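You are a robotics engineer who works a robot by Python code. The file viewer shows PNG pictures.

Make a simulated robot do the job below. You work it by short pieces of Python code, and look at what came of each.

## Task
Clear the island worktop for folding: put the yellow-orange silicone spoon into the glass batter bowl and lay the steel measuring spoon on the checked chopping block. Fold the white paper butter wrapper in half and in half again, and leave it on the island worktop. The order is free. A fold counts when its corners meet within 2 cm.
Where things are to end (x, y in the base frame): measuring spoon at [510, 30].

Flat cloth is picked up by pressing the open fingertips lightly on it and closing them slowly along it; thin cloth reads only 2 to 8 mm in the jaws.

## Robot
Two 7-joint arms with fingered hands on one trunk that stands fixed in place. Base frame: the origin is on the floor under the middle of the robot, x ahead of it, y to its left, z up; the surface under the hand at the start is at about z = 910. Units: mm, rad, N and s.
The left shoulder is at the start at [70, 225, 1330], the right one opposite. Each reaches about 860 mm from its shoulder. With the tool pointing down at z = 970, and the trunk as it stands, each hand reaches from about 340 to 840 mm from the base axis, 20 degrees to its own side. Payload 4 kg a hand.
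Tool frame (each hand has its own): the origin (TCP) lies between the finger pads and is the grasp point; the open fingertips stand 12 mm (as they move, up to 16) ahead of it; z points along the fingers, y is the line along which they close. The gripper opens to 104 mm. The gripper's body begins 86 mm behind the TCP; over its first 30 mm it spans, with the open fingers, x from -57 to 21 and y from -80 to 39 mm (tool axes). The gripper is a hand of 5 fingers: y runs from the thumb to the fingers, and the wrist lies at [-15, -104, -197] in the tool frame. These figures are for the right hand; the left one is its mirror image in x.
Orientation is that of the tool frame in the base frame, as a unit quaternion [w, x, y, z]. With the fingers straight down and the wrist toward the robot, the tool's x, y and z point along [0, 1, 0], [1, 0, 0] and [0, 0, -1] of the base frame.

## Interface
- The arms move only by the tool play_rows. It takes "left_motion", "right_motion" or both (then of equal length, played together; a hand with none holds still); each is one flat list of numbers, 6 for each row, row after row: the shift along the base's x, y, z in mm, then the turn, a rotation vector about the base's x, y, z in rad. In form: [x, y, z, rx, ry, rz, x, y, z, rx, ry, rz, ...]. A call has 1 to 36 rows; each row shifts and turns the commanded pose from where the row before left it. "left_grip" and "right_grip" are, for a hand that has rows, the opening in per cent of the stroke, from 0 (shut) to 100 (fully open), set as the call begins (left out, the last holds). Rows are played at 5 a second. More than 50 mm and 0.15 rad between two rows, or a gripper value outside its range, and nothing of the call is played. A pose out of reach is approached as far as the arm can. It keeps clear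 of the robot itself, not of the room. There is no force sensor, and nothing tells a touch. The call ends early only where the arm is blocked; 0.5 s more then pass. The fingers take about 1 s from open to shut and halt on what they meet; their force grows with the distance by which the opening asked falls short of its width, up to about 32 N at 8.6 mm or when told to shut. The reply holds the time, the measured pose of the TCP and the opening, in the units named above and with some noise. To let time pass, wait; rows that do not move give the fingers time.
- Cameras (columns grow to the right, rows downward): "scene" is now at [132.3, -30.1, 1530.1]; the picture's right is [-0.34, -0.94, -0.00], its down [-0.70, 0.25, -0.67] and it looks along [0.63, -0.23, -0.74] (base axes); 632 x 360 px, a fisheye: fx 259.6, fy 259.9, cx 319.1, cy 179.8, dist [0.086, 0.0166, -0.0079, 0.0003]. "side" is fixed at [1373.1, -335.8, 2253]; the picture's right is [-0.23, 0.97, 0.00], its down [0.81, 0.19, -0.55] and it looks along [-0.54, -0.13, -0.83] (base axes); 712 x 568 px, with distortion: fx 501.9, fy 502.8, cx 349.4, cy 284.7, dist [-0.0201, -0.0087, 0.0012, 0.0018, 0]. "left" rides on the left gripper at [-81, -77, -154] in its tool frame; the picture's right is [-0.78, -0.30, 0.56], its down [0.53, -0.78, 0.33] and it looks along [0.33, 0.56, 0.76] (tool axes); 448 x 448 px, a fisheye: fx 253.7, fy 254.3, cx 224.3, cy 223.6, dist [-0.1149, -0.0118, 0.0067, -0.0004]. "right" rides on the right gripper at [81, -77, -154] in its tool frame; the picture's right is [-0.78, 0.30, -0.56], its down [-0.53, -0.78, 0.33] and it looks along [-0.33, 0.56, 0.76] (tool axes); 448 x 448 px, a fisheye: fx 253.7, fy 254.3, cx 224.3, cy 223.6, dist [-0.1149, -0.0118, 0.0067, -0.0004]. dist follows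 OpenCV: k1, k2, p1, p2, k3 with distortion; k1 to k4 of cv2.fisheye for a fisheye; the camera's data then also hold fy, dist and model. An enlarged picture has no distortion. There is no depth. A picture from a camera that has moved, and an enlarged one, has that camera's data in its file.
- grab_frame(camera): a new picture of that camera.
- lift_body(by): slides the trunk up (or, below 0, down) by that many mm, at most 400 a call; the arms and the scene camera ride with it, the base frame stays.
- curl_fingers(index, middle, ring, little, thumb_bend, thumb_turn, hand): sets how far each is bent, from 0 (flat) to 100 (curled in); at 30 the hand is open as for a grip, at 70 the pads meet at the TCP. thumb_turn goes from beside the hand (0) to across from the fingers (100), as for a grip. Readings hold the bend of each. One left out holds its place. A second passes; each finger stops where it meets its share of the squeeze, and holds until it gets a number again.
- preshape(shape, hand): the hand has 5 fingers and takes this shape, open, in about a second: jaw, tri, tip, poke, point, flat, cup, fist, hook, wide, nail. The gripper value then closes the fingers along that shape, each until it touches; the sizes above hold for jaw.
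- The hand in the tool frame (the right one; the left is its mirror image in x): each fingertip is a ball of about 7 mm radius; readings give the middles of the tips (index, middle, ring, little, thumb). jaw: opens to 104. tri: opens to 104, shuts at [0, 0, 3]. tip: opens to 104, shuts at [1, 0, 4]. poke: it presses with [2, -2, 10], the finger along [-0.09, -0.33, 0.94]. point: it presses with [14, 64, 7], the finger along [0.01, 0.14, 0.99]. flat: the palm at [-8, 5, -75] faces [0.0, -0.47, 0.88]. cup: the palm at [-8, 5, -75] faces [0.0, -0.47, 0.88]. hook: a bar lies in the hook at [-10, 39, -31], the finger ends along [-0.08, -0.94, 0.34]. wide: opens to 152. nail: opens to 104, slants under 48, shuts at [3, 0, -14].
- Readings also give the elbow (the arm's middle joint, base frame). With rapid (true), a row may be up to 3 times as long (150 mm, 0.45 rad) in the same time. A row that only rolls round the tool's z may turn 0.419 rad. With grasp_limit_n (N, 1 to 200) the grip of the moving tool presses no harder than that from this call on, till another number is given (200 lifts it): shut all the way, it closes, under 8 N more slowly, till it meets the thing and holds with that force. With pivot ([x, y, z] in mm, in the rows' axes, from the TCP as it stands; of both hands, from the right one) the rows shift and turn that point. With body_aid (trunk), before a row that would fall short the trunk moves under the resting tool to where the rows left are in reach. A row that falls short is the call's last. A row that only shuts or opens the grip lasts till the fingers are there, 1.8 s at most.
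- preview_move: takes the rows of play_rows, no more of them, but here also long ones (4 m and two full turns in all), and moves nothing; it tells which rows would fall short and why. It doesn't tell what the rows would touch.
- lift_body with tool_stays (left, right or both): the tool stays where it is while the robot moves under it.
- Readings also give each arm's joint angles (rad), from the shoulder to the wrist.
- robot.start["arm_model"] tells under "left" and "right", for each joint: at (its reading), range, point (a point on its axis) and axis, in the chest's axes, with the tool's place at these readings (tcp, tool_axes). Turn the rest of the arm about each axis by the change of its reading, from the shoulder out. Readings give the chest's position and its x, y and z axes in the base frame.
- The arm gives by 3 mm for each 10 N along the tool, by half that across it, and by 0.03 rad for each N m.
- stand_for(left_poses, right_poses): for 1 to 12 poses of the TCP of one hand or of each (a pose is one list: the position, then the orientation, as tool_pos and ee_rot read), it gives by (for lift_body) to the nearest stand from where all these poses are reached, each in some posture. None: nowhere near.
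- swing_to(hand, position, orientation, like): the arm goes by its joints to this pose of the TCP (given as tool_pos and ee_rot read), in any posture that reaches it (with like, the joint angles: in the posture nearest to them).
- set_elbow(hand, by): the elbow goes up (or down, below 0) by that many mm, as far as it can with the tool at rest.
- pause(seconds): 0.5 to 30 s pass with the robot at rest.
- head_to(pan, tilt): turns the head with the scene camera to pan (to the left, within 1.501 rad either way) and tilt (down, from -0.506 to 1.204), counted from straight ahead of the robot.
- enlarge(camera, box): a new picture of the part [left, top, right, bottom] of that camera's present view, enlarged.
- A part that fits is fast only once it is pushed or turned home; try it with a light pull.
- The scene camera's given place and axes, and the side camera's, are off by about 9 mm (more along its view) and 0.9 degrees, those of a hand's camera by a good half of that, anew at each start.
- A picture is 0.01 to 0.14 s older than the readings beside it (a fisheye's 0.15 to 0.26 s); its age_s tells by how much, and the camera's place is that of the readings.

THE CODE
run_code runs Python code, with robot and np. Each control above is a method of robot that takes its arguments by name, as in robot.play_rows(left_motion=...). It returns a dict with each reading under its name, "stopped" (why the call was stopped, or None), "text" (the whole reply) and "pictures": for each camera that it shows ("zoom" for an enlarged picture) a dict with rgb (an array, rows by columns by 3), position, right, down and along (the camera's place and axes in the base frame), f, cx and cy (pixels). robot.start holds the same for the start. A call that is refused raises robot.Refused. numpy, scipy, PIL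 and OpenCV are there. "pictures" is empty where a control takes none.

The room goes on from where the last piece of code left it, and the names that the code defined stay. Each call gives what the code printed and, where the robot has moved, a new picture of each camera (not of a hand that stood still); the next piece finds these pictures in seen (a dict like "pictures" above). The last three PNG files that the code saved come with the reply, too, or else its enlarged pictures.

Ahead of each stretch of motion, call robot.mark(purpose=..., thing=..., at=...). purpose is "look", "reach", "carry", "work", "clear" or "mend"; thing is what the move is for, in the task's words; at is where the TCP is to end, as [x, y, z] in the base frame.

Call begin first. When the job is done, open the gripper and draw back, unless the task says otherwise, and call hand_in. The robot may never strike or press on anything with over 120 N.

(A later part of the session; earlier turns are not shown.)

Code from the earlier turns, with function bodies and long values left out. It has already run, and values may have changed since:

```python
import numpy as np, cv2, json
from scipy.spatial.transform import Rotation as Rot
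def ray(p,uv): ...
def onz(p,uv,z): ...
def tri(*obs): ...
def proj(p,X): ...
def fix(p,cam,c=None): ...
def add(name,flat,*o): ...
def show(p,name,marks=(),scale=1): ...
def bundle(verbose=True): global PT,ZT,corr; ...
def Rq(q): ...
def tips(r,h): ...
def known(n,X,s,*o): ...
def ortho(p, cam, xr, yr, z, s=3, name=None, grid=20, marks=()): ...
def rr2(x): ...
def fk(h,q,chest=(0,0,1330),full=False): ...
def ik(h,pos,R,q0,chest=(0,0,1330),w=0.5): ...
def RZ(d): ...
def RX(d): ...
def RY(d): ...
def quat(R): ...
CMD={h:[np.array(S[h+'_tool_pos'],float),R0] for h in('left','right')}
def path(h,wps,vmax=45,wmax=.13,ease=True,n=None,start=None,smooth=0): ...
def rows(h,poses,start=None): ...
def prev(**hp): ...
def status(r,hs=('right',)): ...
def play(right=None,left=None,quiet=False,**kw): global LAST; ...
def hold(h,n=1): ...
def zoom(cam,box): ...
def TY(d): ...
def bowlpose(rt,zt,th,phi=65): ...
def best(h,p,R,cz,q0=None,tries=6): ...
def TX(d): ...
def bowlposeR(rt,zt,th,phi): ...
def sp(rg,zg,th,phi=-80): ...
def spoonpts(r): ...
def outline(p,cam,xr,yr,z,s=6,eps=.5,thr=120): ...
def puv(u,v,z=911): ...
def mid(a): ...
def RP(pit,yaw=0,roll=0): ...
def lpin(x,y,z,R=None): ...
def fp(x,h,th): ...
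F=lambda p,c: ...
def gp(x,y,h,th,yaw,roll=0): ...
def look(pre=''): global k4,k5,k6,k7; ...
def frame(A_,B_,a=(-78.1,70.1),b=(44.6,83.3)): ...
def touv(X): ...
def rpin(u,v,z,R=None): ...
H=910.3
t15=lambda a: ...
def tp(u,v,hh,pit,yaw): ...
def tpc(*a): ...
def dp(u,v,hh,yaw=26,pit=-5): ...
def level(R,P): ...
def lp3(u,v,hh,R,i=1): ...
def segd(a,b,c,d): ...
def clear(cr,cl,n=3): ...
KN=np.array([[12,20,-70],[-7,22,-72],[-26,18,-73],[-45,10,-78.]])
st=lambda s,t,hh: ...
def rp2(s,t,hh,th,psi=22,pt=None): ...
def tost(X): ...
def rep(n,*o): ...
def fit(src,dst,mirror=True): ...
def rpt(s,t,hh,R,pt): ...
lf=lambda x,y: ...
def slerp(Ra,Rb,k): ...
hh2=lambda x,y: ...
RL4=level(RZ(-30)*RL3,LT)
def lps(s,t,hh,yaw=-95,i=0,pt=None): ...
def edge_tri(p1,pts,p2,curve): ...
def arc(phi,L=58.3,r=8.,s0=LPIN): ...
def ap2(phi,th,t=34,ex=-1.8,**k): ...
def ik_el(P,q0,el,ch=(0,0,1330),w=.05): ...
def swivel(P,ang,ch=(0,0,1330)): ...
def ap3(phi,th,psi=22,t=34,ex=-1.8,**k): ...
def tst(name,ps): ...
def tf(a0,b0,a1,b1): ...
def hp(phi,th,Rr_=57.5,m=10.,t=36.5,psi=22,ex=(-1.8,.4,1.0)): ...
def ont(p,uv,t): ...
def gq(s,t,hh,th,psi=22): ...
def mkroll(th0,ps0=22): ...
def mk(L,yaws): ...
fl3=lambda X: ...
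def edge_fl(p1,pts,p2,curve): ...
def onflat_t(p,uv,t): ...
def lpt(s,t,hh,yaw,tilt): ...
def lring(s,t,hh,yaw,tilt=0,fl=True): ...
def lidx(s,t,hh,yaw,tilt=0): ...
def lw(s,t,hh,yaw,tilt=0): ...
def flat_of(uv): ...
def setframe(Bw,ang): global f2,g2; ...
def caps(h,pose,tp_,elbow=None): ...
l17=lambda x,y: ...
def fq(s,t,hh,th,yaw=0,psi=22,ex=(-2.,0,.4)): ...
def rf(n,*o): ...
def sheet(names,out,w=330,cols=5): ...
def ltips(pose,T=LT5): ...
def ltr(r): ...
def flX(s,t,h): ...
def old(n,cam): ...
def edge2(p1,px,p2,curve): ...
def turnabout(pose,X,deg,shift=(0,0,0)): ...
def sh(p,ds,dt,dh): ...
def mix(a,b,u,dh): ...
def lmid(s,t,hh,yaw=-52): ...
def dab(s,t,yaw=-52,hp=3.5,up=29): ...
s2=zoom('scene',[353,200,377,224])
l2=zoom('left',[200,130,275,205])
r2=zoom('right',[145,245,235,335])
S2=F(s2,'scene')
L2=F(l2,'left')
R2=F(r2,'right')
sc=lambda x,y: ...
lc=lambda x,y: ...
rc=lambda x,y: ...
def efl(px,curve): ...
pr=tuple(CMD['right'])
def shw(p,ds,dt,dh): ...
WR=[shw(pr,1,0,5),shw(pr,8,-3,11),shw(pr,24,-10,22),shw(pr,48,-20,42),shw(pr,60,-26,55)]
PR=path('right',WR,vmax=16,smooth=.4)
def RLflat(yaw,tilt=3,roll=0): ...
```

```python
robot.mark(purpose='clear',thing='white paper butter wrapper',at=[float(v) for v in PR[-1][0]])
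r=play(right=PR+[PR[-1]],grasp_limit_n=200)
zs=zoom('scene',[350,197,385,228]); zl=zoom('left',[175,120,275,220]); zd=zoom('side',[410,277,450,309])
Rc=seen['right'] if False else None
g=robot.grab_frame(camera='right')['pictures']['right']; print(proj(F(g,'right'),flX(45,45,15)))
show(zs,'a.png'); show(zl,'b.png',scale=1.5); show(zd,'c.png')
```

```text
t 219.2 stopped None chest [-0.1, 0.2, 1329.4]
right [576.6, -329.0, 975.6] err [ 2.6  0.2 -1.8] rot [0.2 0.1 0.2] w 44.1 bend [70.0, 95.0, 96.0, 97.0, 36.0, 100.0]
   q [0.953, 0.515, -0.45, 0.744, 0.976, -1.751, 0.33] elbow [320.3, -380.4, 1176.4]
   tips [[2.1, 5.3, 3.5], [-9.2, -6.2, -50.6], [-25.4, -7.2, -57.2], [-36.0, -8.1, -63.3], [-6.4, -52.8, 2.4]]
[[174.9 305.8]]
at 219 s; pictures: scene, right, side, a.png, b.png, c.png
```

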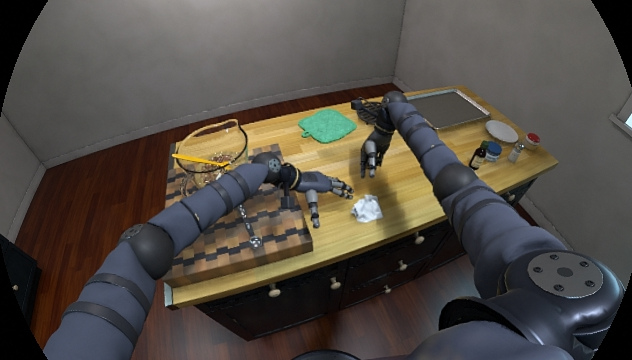

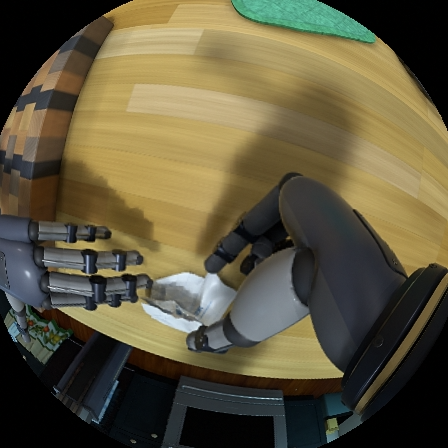

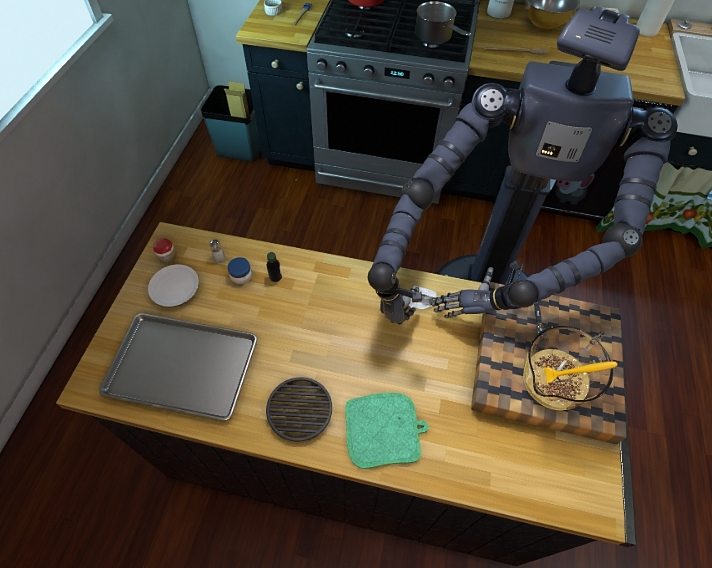

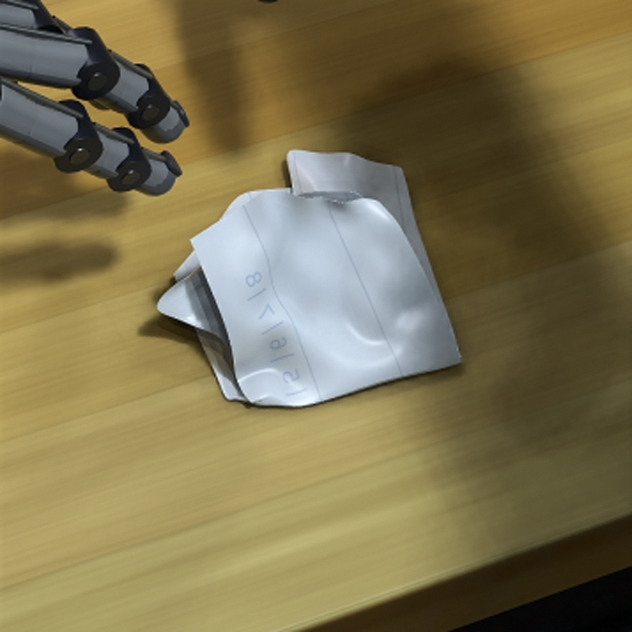

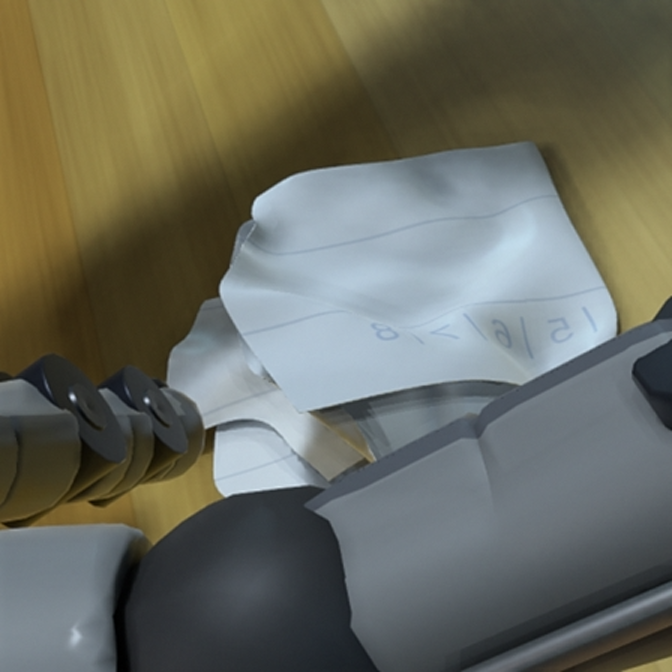

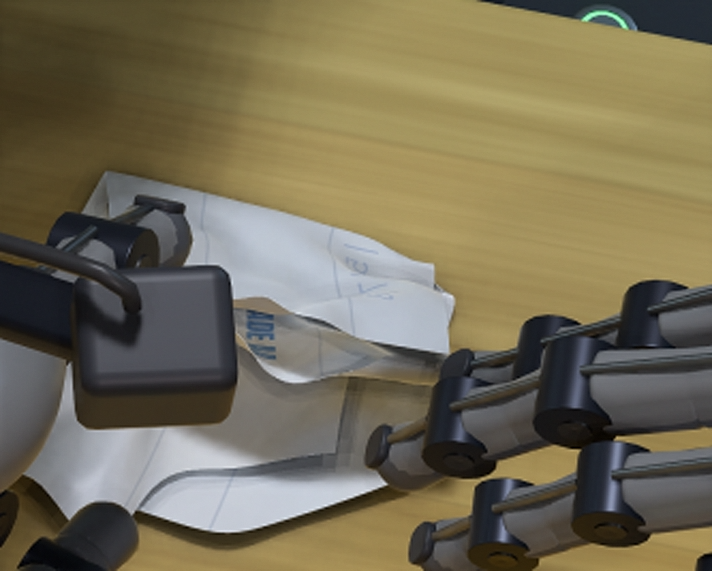

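```python
zr=zoom('right',[135,262,235,342]); show(zr,'a.png',scale=2)
R_=F(zr,'right'); L_=F(zl,'left'); S=F(zs,'scene'); D_=F(zd,'side')
rf('A',(S,(190,238)),(L_,(298/1.5,412/1.5)),(D_,(448,352)))
for h in(0,5,10,15): print(h,np.round(fl3(onz(D_,(337,452),H+h)),1),proj(L_,onz(D_,(337,452),H+h))*1.5)
```

```text
A flat [55.1 75.1 37.1] world [70.4 78.3 37.1] [0.5 0.5 0.1]
0 [58.3 58.1  0. ] [[375.  492.9]]
5 [61.5 57.7  5. ] [[345.4 486.1]]
10 [64.6 57.2 10. ] [[315.2 479.2]]
15 [67.8 56.6 15. ] [[284.5 472.1]]
at 219 s; pictures: a.png
```

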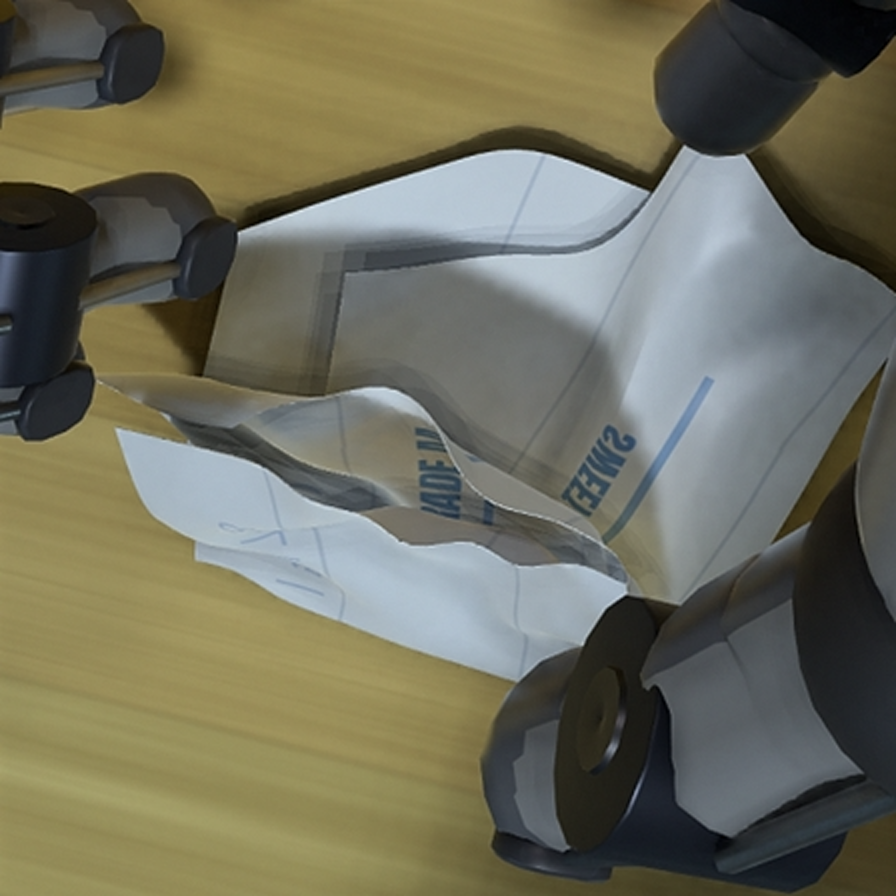

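```python
Tp=rf('tip',(S,(157,307)),(R_,(97/2,378/2)))
for h in(15,20,25,30): X=onz(R_,(238/2,425/2),H+h); print('D?',np.round(fl3(X),1),round(np.linalg.norm(X-Tp),1),proj(D_,X))
rf('C',(D_,(337,452)),(R_,(345/2,272/2)))
robot.mark(purpose='reach',thing='white paper butter wrapper',at=[430,-259,900])
r=robot.curl_fingers(hand='left',index=1,middle=1,ring=1,little=1); LAST=r
print(r['left_bend'],r['left_fingertips'])
```

```text
tip flat [46.9 87.3 16.8] world [61.2 89.8 16.8] [1.7 1.7]
D? [41.3 67.3 15. ] 20.8 [[396.9 348.7]]
D? [45.  65.8 20. ] 21.8 [[391.9 349.5]]
D? [48.6 64.3 25. ] 24.5 [[386.9 350.2]]
D? [52.2 62.8 30. ] 28.3 [[381.9 351. ]]
C flat [60.1 57.9  3.8] world [76.8 61.6  3.8] [0.5 0.5]
[1.0, 1.0, 1.0, 10.0, 5.0, 3.0] [[-10.8, 94.0, -21.8], [12.0, 105.0, -17.7], [33.6, 96.5, -21.6], [51.0, 69.0, -28.7], [-107.8, -43.0, -87.8]]
at 220 s; pictures: scene, left, side
```

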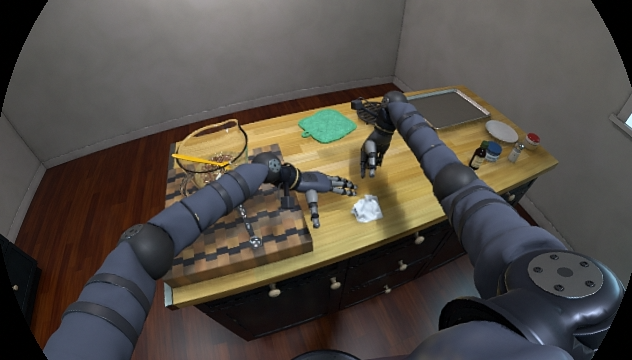

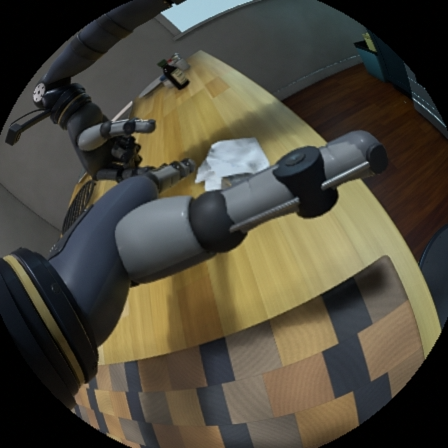

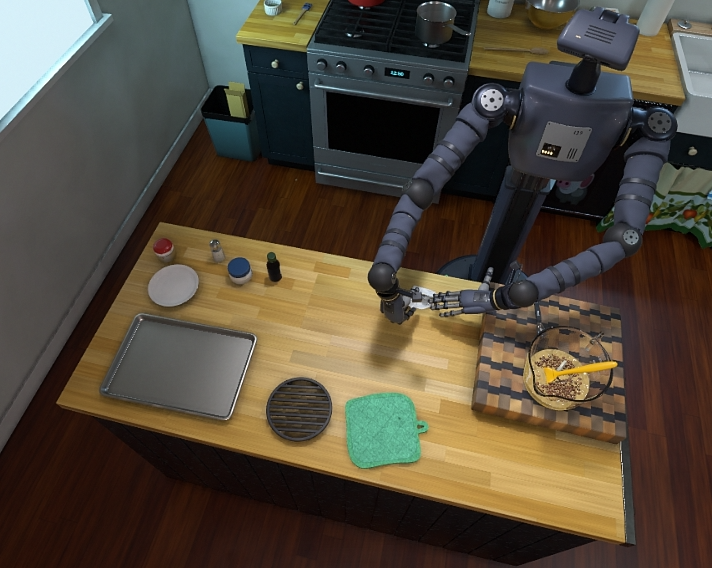

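```python
LT6=np.array([[-10.8,94,-21.8],[12,105,-17.7],[33.6,96.5,-21.6],[53,73,-35],[-107.8,-43,-87.8]])
def lflat(s,t,hh,yaw=-45,tilt=3): R=RLflat(yaw,tilt); return flX(s,t,hh)-R.apply(LT6[1]),R
Wp=[lflat(58,58,62,-68,17),lflat(32,34,58,-50,8),lflat(25,23,46)]
Wd=[lflat(25,22,36),lflat(29.5,22,28),lflat(33.5,22,18),lflat(35,22,9),lflat(35,22,1)]
P1=path('left',Wp,vmax=24,wmax=.11,smooth=.5); P2=path('left',Wd,vmax=8,start=P1[-1])
cr=caps('right',(np.array(LAST['right_tool_pos']),Rot.from_quat(np.roll(LAST['right_ee_rot'],-1))),LAST['right_fingertips'],LAST['right_elbow'])
def blockclear(c):
    o=[]
    for n,a,b,r in c:
        X=np.linspace(a,b,12); d=np.maximum(np.maximum([424,-114,900]-X,X-[823,275,970]),0); o.append((round(np.linalg.norm(d,axis=1).min()-r),n))
    return min(o)
for q in P1+P2[-1:]:
    c=caps('left',q,LT6,elbow=[330,165,1115]); print(np.round(ltips(q,LT6)[:4].ravel()),clear(cr,c)[0],blockclear(c))
print(len(P1),len(P2),robot.preview_move(left_motion=rows('left',P1+P2))['text'][:100])
```

```text
[ 65.  68.  67.  87.  56.  63. 109.  64.  65. 130.  89.  73.] (41, 'f0t', 'f2t') (51, 'th')
[ 55.  65.  66.  79.  56.  63. 100.  66.  64. 118.  92.  73.] (43, 'tht', 'f1t') (50, 'th')
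[ 46.  64.  65.  70.  56.  62.  90.  68.  64. 105.  97.  73.] (44, 'tht', 'f1t') (52, 'th')
[ 36.  62.  64.  61.  57.  62.  80.  71.  64.  92. 101.  73.] (48, 'tht', 'f1t') (51, 'palm2')
[ 28.  56.  63.  54.  53.  61.  71.  69.  63.  80. 100.  71.] (48, 'tht', 'f1t') (51, 'palm2')
[21. 46. 61. 47. 45. 60. 62. 63. 62. 68. 95. 69.] (48, 'tht', 'f1t') (52, 'palm2')
[13. 37. 60. 39. 39. 59. 52. 58. 60. 55. 91. 66.] (50, 'tht', 'f1t') (53, 'palm2')
[ 6. 28. 56. 32. 32. 56. 44. 52. 56. 44. 86. 60.] (55, 'tht', 'f1t') (60, 'palm2')
[ 2. 20. 48. 27. 26. 49. 38. 47. 49. 36. 80. 52.] (61, 'tht', 'f1t') (67, 'palm2')
[ 0. 17. 45. 25. 23. 46. 35. 44. 46. 33. 77. 48.] (63, 'tht', 'f2t') (72, 'palm2')
[10. 16.  0. 35. 22.  1. 46. 43.  1. 43. 76.  3.] (88, 'f0t', 'f2t') (64, 'palm2')
10 8 every row is in reach
left fingertips at the last pose, as now bent (base frame): [[464.0, -329.0, 9
at 220 s; pictures: scene, side
```

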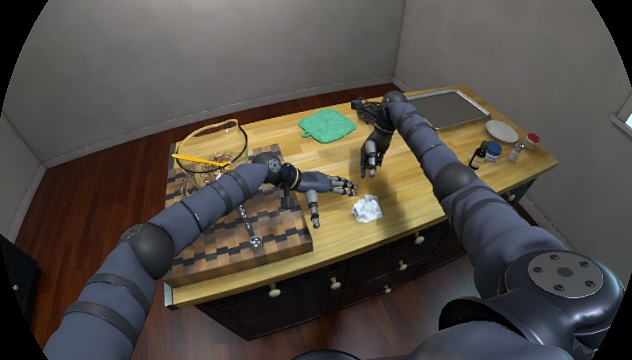

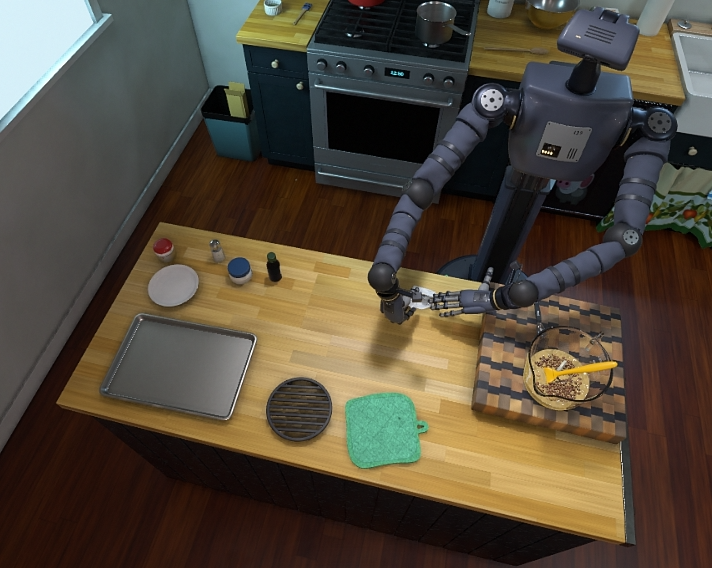

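```python
robot.mark(purpose='work',thing='white paper butter wrapper',at=[float(v) for v in Wd[-1][0]])
P2=path('left',[lflat(25,22,36),lflat(29.5,22,28),lflat(33.5,22,18),lflat(34.5,22,13)],vmax=8,start=P1[-1])
r=play(left=P1[:-1]+P2+[P2[-1]]); print(np.round(ltr(r),1))
zs=zoom('scene',[345,190,390,235]); zd=zoom('side',[410,277,450,309]); zr=zoom('right',[135,262,235,342])
```

```text
t 223.9 stopped None chest [-0.2, 0.3, 1329.1]
left [419.1, -269.4, 862.2] err [ 1.2 -1.5 -0.5] rot [-0.1  0.2 -0.4] w 165.7 bend [0.0, 1.0, 1.0, 0.0, 5.0, 3.0]
   q [0.539, -0.112, -1.477, 1.264, -0.394, -0.672, 1.115] elbow [237.7, 169.2, 1048.1]
   tips [[-11.9, 95.1, -24.0], [11.0, 104.8, -18.4], [33.6, 96.5, -21.6], [53.3, 75.6, -36.2], [-107.8, -43.0, -87.8]]
[[   9.6   13.7   13.9]
 [  34.3   19.7   12.9]
 [  45.9   41.    12.2]
 [  45.    72.9   16.5]
 [-161.6   69.    13.6]]
at 224 s; pictures: scene, left, side, 735_zoom.png, 736_zoom.png, 737_zoom.png
```

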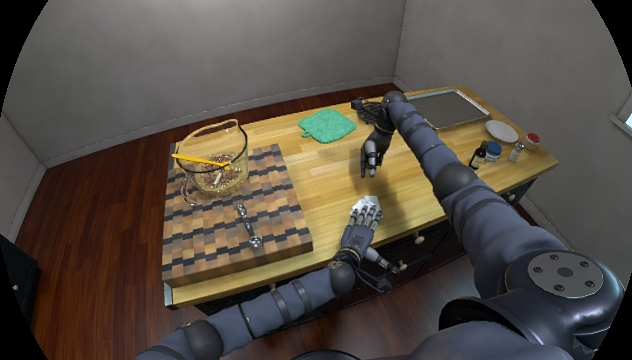

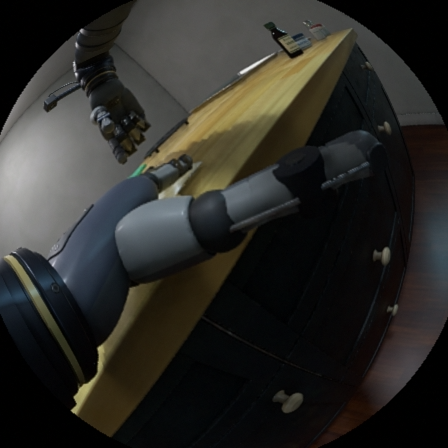

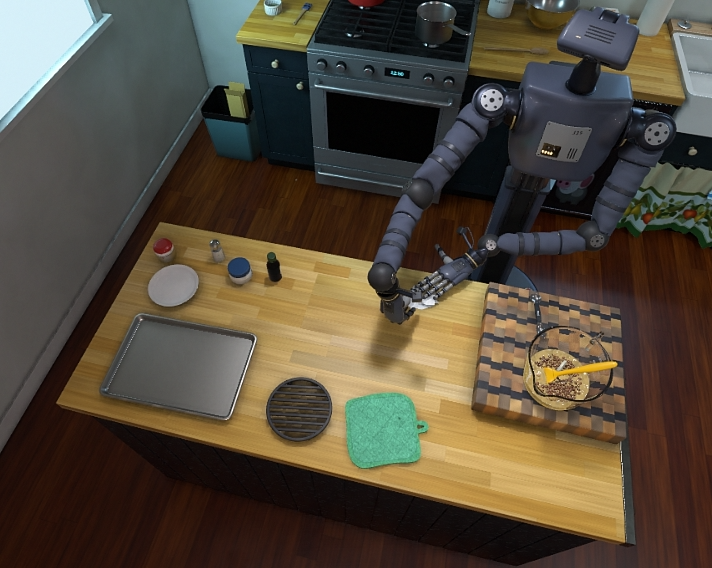

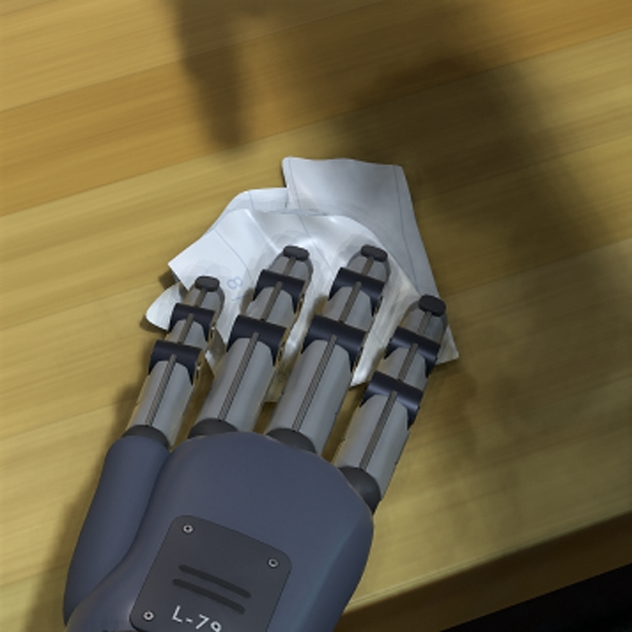

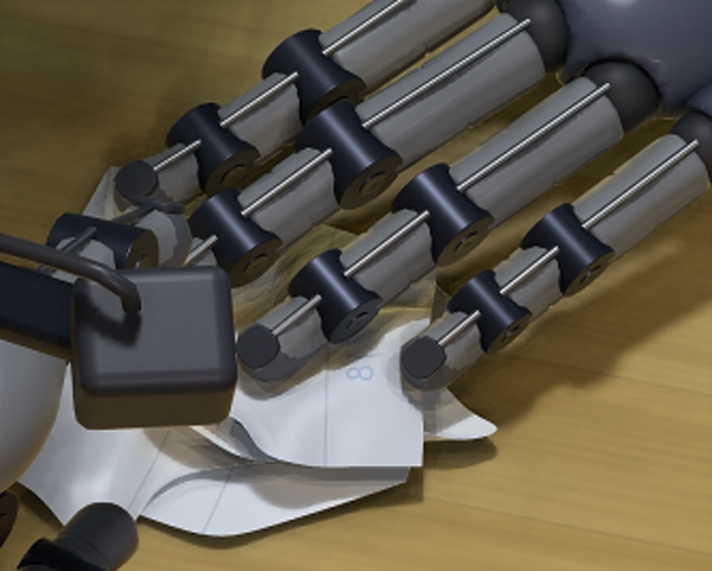

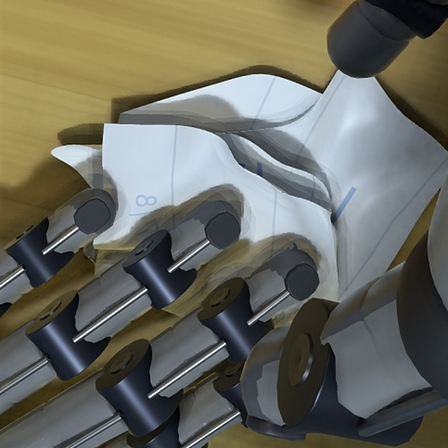

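```python
P=[lflat(35,22.5,h) for h in(9,5,2,0.5,0.5,0.5,0.5,0.5)]
r=play(left=P); print(np.round(ltr(r),1))
zs=zoom('scene',[345,190,390,235]); zd=zoom('side',[410,277,450,309]); zr=zoom('right',[135,262,235,342])
```

```text
t 225.6 stopped None chest [1.0, -0.5, 1330.7]
left [418.7, -268.4, 852.6] err [ 0.3 -1.1  2.4] rot [-0.4 -0.8 -0.1] w 166.3 bend [0.0, 0.0, 0.0, 0.0, 5.0, 3.0]
   q [0.524, -0.12, -1.48, 1.22, -0.463, -0.644, 1.166] elbow [233.8, 166.1, 1048.2]
   tips [[-10.5, 97.5, -25.3], [11.1, 107.0, -20.2], [32.8, 98.4, -24.1], [53.3, 75.6, -36.2], [-107.8, -43.0, -87.8]]
[[  10.6   15.1    7.7]
 [  34.1   20.7    7.4]
 [  44.6   41.9    7.2]
 [  43.6   74.8    8.2]
 [-162.8   69.9    1.9]]
at 226 s; pictures: scene, left, side, 740_zoom.png, 741_zoom.png, 742_zoom.png
```

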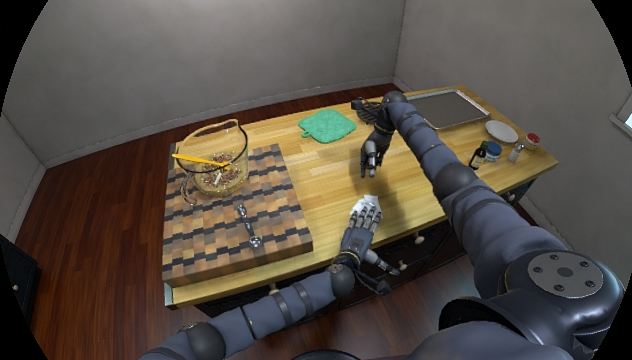

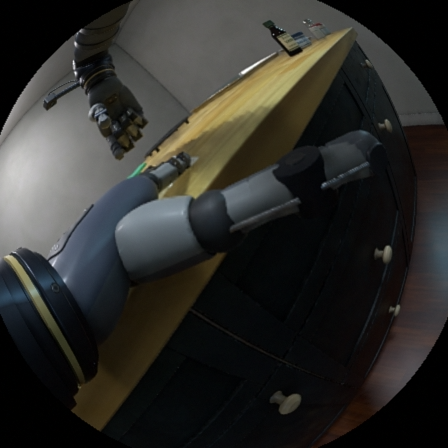

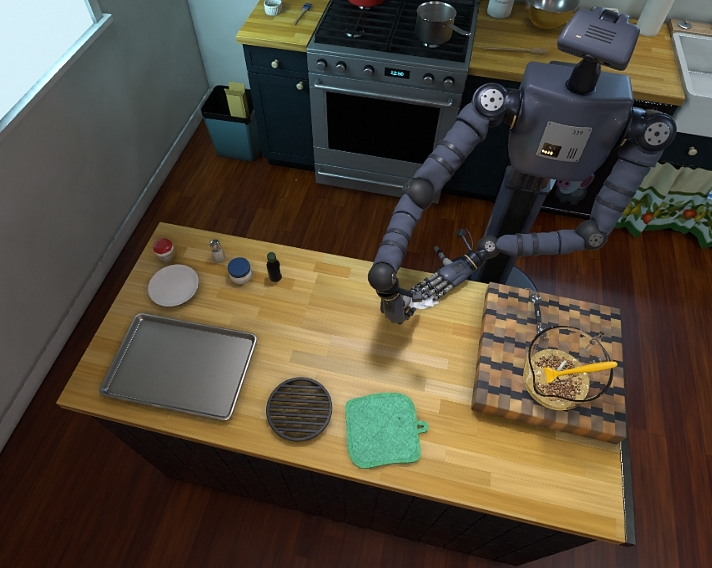

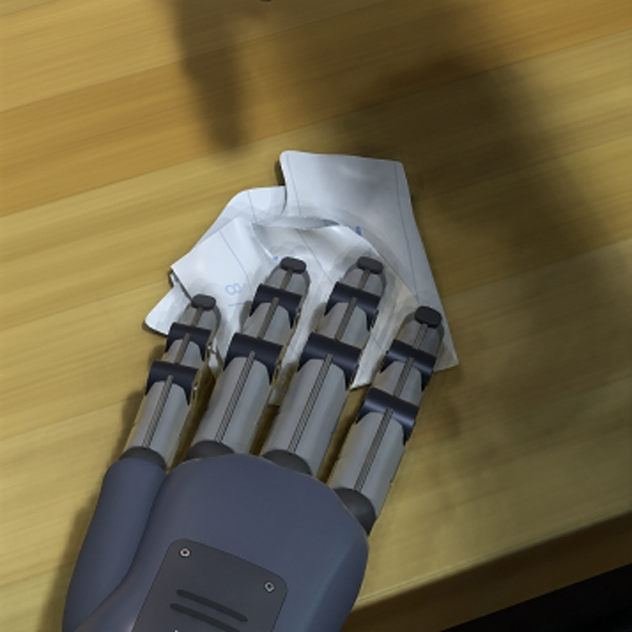

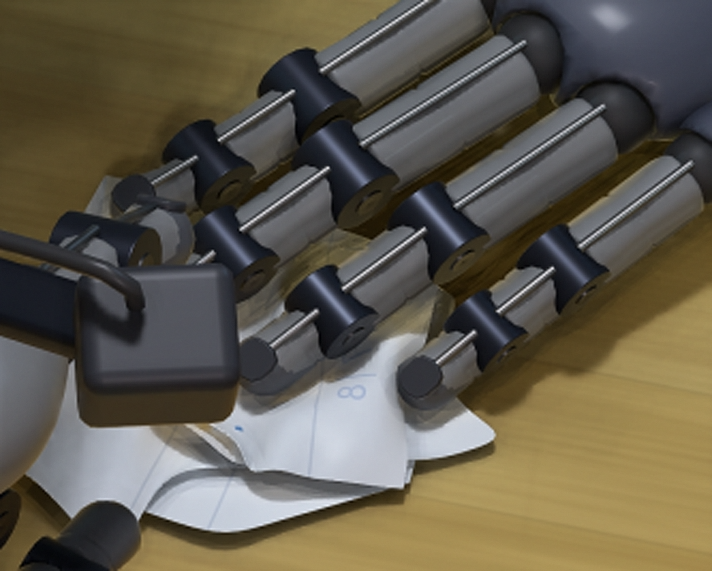

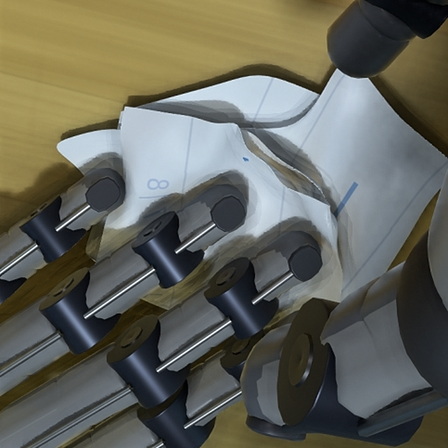

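```python
Wu=[lflat(35,22.5,10),lflat(33.5,22,19),lflat(29.5,22,30),lflat(22,25,44),lflat(0,50,56,-48,6),lflat(-14,78,58,-50,8)]
P=path('left',Wu,vmax=17,smooth=.4)
robot.mark(purpose='clear',thing='white paper butter wrapper',at=[float(v) for v in Wu[-1][0]])
print(len(P),min(blockclear(caps('left',q,LT6,elbow=[240,200,1060])) for q in P),robot.preview_move(left_motion=rows('left',P))['text'][:40])
r=play(left=P+[P[-1]])
zs=zoom('scene',[350,197,385,228]); zd=zoom('side',[410,277,450,309]); zr=zoom('right',[135,262,235,342])
```

```text
9 (50, 'palm2') every row is in reach
left fingertips at
t 228.0 stopped None chest [0.1, -0.5, 1330.1]
left [366.1, -207.7, 914.7] err [-0.5 -1.3 -0.9] rot [-0.2 -0.1  0. ] w 166.0 bend [0.0, 1.0, 1.0, 0.0, 5.0, 3.0]
   q [0.625, 0.106, -1.548, 1.733, -0.136, -0.923, 0.963] elbow [264.2, 240.3, 1065.4]
   tips [[-11.0, 95.9, -24.1], [10.0, 105.0, -19.1], [33.4, 97.2, -22.8], [53.3, 75.6, -36.2], [-107.8, -43.0, -87.8]]
at 228 s; pictures: scene, left, side, 746_zoom.png, 747_zoom.png, 748_zoom.png
```

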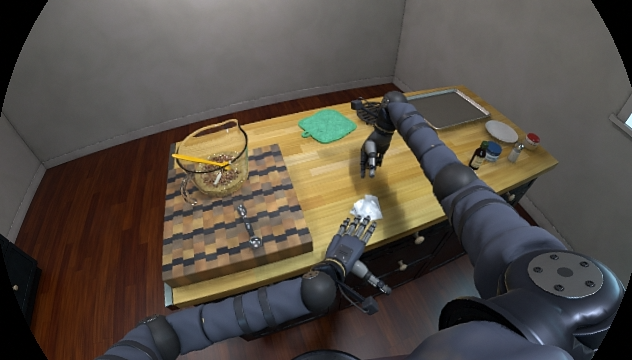

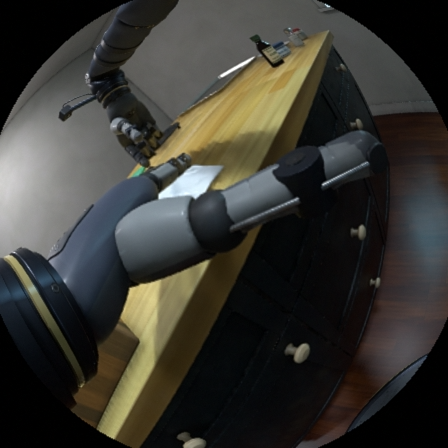

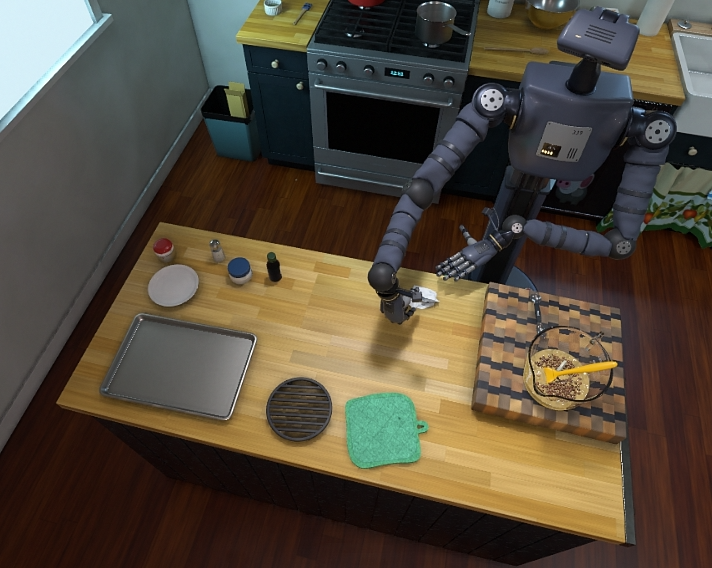

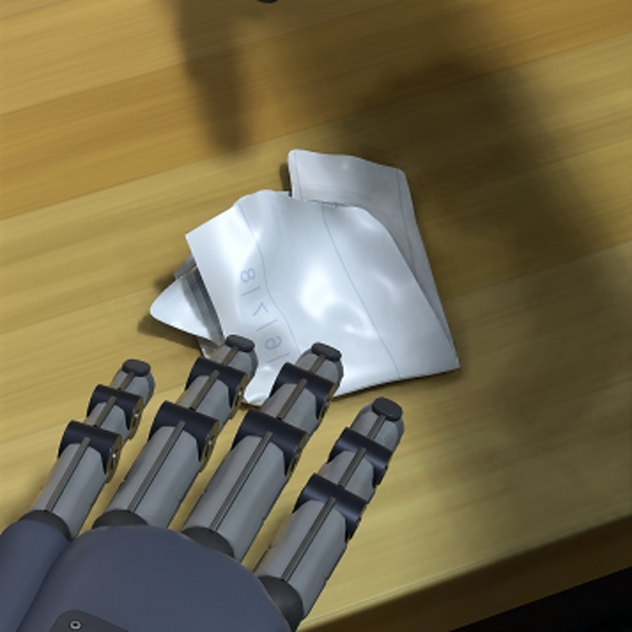

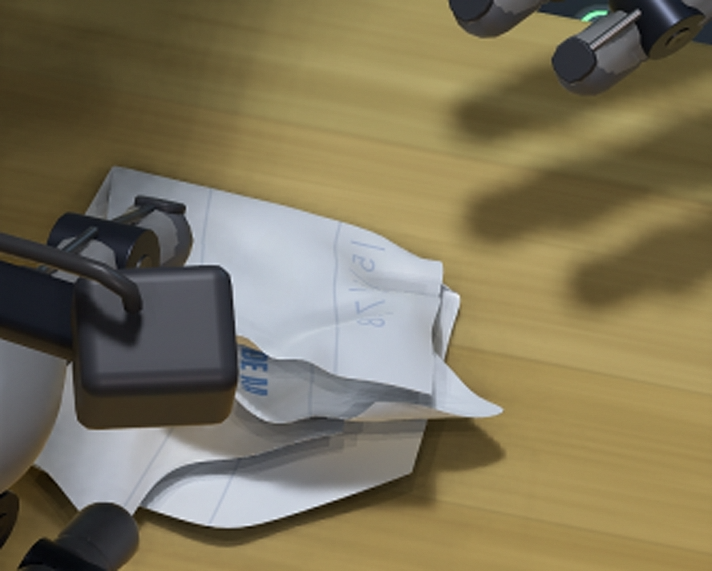

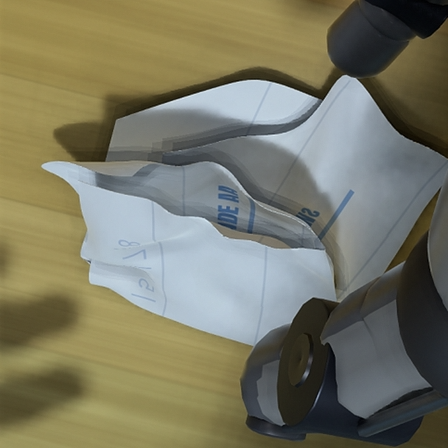

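```python
R_=F(zr,'right'); S=F(zs,'scene'); D_=F(zd,'side')
l2=zoom('left',[150,150,230,215]); r2=zoom('right',[140,272,200,322]); d2=zoom('side',[420,288,442,306])
show(l2,'a.png',scale=2); show(r2,'b.png',scale=2); show(d2,'c.png')
rf('A',(S,(186,234)),(D_,(434,395)),(R_,(80,181)))
rf('B',(D_,(412,473)),(R_,(115,120)))
rf('tip',(S,(150,311)),(D_,(503,410)),(R_,(40,167)))
rf('8',(S,(248,275)),(D_,(371,321)),(R_,(128,244)))
rf('line front',(S,(237,202)),(D_,(337,375)),(R_,(150,199)))
rf('closed',(S,(458,368)),(D_,(113,166)))
```

```text
A flat [60.6 73.  30.9] world [76.1 76.7 30.9] [0.4 1.1 0.8]
B flat [64.2 73.   6.5] world [79.6 77.   6.5] [0.9 0.9]
tip flat [50.3 89.8 12.6] world [64.4 92.6 12.6] [0.2 0.9 0.9]
8 flat [41.7 60.7 25.9] world [58.2 62.9 25.9] [0.2 0.8 0.7]
line front flat [62.  53.8 35.5] world [79.1 57.7 35.5] [0.1 0.6 0.6]
closed flat [-3.6  7.7  2. ] world [17.5  6.3  2. ] [0.1 0.1]
at 228 s; pictures: a.png, b.png, c.png
```

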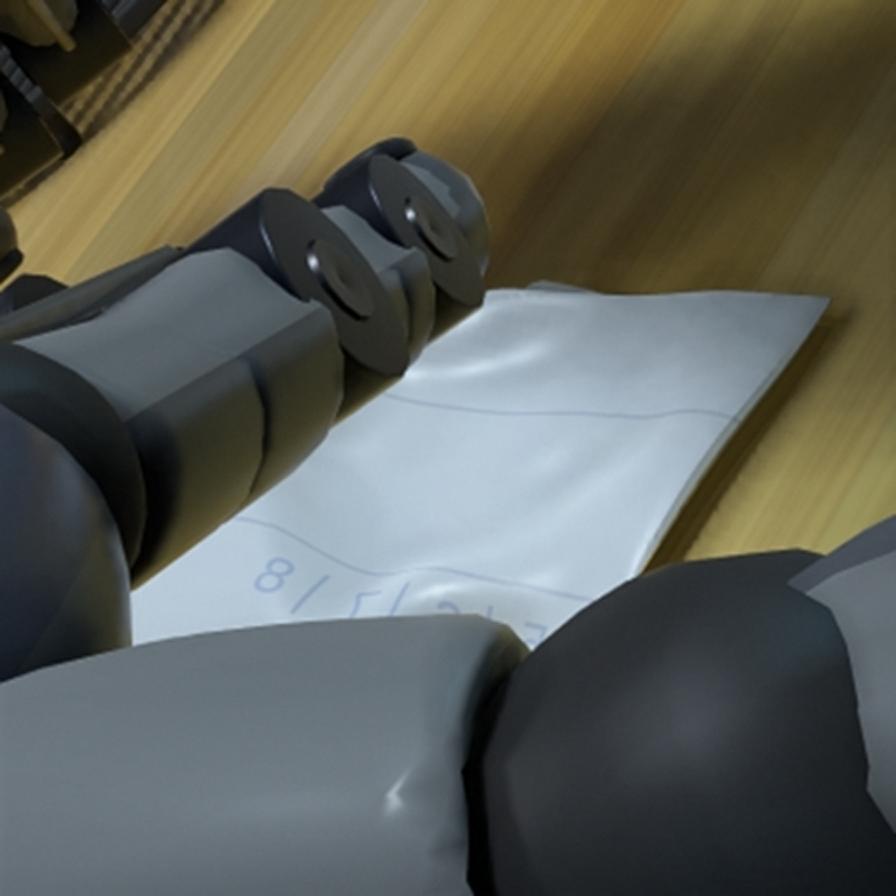

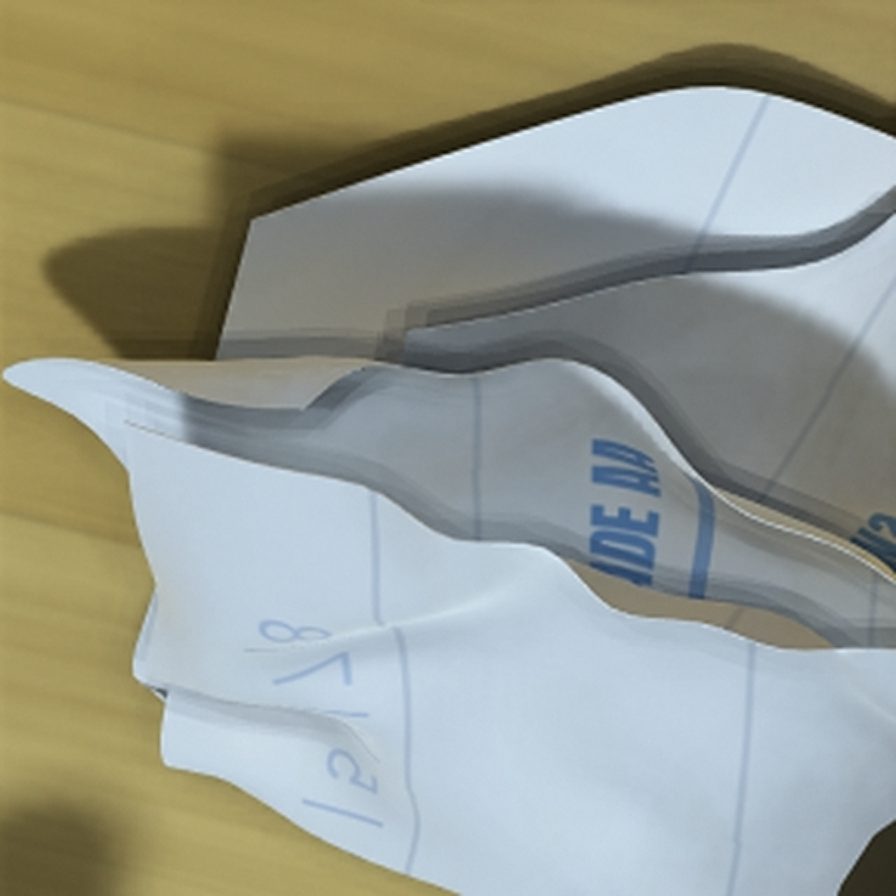

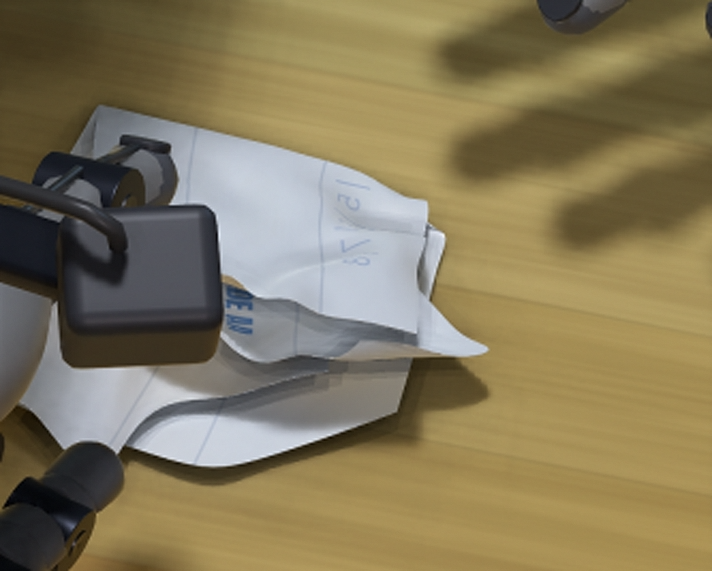

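```python
ze=zoom('side',[405,266,455,296]); show(ze,'a.png')
E=F(ze,'side'); im=ze['rgb'].astype(float)
for u in(40,150,250,330):
    col=im[:300,u-2:u+3].mean(1); yel=col[:,0]+col[:,1]-2*col[:,2]; k=np.argmax(np.convolve(yel,[1,1,1,0,-1,-1,-1],'same')[5:-5])+5
    print(u,k,np.round(onz(E,(u,k),H),1))
YW,TI=-85,8
for nm,q in(('press',lflat(31,51,7.5,YW,TI)),):
    T=LT6.copy(); T[0]=[-11,95.9,-24.1]; T[1]=[10,105,-19.1]; T[2]=[33.4,97.2,-22.8]; T[3]=[53.3,75.6,-36.2]
    print(np.round(ltips(q,T),1)); T2=T.copy(); T2[0]=[-9.3,86,-13]; print(np.round(ltips(q,T2)[0],1),np.round(q[0]+q[1].apply(T2[0]),1),np.round(q[0]+q[1].apply(T2[1]),1))
    for dx in(0,-80):
        qq=(q[0]+[dx,0,0],q[1]); print(dx,blockclear(caps('left',qq,T,elbow=[300,180,1100])),np.round(qq[0]+qq[1].apply([15,-104,-197])))
for yw,ti in((-85,12),(-80,12),(-75,10),(-85,16),(-80,16)):
    q=lflat(31,51,7.5,yw,ti); print(yw,ti,blockclear(caps('left',q,T,elbow=[300,180,1100])),np.round(q[0]+q[1].apply([15,-104,-197])),np.round(ltips(q,T2)[:4].ravel()))
```

```text
40 111 [ 390.5 -369.3  910.3]
150 132 [ 390.6 -343.7  910.3]
250 151 [ 390.6 -320.5  910.3]
330 166 [ 390.6 -302.   910.3]
[[  8.   61.7  10.4]
 [ 29.   51.5   8.8]
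 [ 52.3  60.1   9.6]
 [ 72.2  85.1  14.8]
 [-89.4 213.6  22.5]]
[ 9.7 67.1 -3.4] [ 459.8 -278.4  906.9] [ 480.4 -292.4  919.1]
0 (-16, 'palm') [ 463.  -36. 1014.]
-80 (-1, 'palm2') [ 383.  -36. 1014.]
-85 12 (-5, 'palm2') [ 464.  -43. 1032.] [10. 68. -2. 29. 51.  9. 52. 60. 10. 72. 85. 17.]
-80 12 (-4, 'palm2') [ 442.  -45. 1032.] [ 8. 66. -2. 29. 51.  9. 52. 62. 10. 69. 88. 17.]
-75 10 (-8, 'palm2') [ 419.  -46. 1023.] [ 7. 64. -3. 29. 51.  9. 50. 64. 10. 66. 91. 16.]
-85 16 (8, 'palm2') [ 464.  -51. 1049.] [10. 68. -1. 29. 51.  9. 52. 60. 11. 72. 84. 19.]
-80 16 (8, 'palm2') [ 443.  -54. 1049.] [ 8. 67. -1. 29. 51.  9. 52. 62. 11. 69. 87. 19.]
at 228 s; pictures: a.png
```

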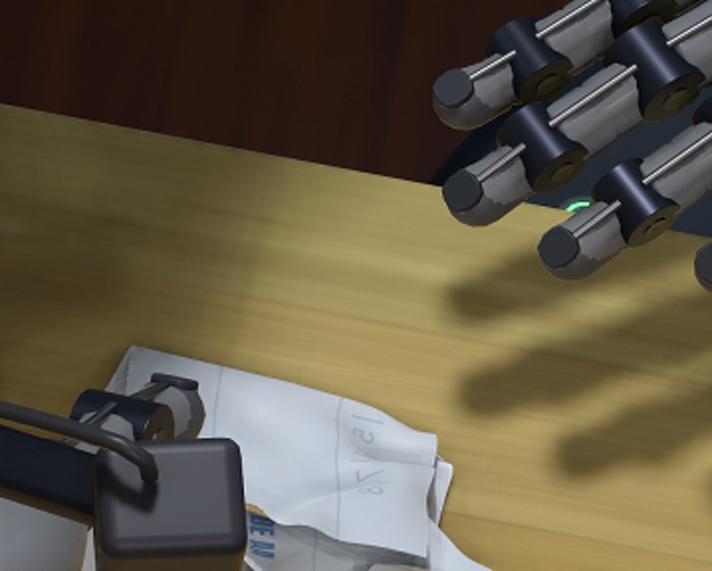

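```python
TF=np.array([[-11,95.9,-24.1],[10.8,105,-18.8],[33.5,97,-22.3],[53.3,75.6,-36.2],[-107.8,-43,-87.8]])
def liron(s,t,hh,rho=0,dx=0,yaw=-88,tilt=25,r0=-12.5):
    R=RY(-(rho+r0))*RLflat(yaw,tilt); return flX(s,t,hh)+[dx,0,0]-R.apply(TF[2]),R
for rho in(0,16,32,38):
    q=liron(30,67,8,rho); print(rho,np.round(ltips(q,TF).ravel(),1),blockclear(caps('left',q,TF,elbow=[330,180,1150])),blockclear(caps('left',liron(30,67,8,rho,-80),TF,elbow=[300,180,1120])))
Wa=[liron(10,82,52,8,yaw=-68,tilt=17),liron(22,69,38),liron(26,67,26),liron(29,67,15),liron(30,67,6)]
Pa=path('left',Wa[:2],vmax=25,wmax=.12,smooth=.5); Pb=path('left',Wa[2:],vmax=10,start=Pa[-1])
Pc=path('left',[liron(30,67,6,0,-79)],vmax=14,start=Pb[-1]); Pd=path('left',[liron(30,67,4,36,-79)],wmax=.11,start=Pc[-1])
for q in Pa+Pb: print(np.round(ltips(q,TF)[:4].ravel()),blockclear(caps('left',q,TF,elbow=[300,200,1120])),clear(cr,caps('left',q,TF))[0])
print(len(Pa),len(Pb),len(Pc),len(Pd),robot.preview_move(left_motion=rows('left',Pa+Pb+Pc+Pd))['text'][:300])
```

```text
0 [-12.9  70.2  19.3   6.8  60.    9.9  30.   67.    8.   53.2  88.   16.3 -88.2 215.7  96.1] (26, 'th') (28, 'palm2')
16 [ -14.4   70.4    7.     7.2   59.9    3.6   30.    67.     8.    50.1   88.2   21.9 -107.4  217.4   56.8] (17, 'th') (39, 'palm2')
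32 [ -12.4   70.2   -5.2    9.3   59.7   -2.4   30.    67.     8.    45.5   88.6   26.3 -115.   218.    13.7] (16, 'th') (51, 'palm2')
38 [ -10.9   70.1   -9.6   10.5   59.6   -4.4   30.    67.     8.    43.6   88.8   27.7 -114.7  218.    -2.8] (16, 'palm') (56, 'palm2')
[-37.  72.  60. -13.  75.  58.   1.  95.  58.   5. 126.  65.] (46, 'palm2') (107, 'tht', 'f1t')
[-35.  71.  59. -11.  72.  55.   5.  89.  56.  13. 120.  64.] (41, 'palm2') (103, 'tht', 'f2t')
[-33.  70.  58. -10.  69.  53.   8.  85.  54.  19. 114.  62.] (40, 'palm2') (98, 'tht', 'f2t')
[-31.  70.  56.  -8.  66.  50.  12.  80.  50.  26. 108.  59.] (41, 'palm2') (95, 'tht', 'f2t')
[-28.  70.  54.  -5.  64.  47.  16.  76.  46.  33. 102.  55.] (43, 'palm2') (92, 'tht', 'f2t')
[-24.  70.  51.  -3.  62.  43.  19.  72.  42.  39.  96.  51.] (45, 'palm2') (90, 'tht', 'f2t')
[-22.  72.  50.  -2.  62.  41.  21.  70.  39.  43.  92.  48.] (47, 'palm2') (88, 'tht', 'f3t')
[-21.  72.  49.  -1.  62.  40.  22.  69.  38.  45.  90.  46.] (48, 'palm2') (87, 'tht', 'f3t')
[-20.  72.  45.   0.  61.  35.  24.  68.  33.  47.  89.  42.] (45, 'palm2') (88, 'tht', 'f3t')
[-17.  70.  36.   3.  60.  27.  26.  67.  25.  50.  88.  33.] (39, 'palm2') (92, 'tht', 'f3t')
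[-14.  70.  28.   6.  60.  18.  29.  67.  16.  52.  88.  24.] (33, 'palm2') (96, 'f0t', 'f3t')
[-13.  70.  20.   6.  60.  11.  30.  67.   9.  53.  88.  17.] (27, 'th') (98, 'f0t', 'f3t')
[-13.  70.  17.   7.  60.   8.  30.  67.   6.  53.  88.  14.] (25, 'palm2') (99, 'f0t', 'f3t')
8 5 7 8 every row is in reach
left fingertips at the last pose, as now bent (base frame): [[360.0, -277.0, 898.0], [382.0, -286.0, 902.0], [401.0, -277.0, 914.0], [413.0, -255.0, 933.0], [244.0, -139.0, 909.0]]
at 228 s; pictures: scene, side
```

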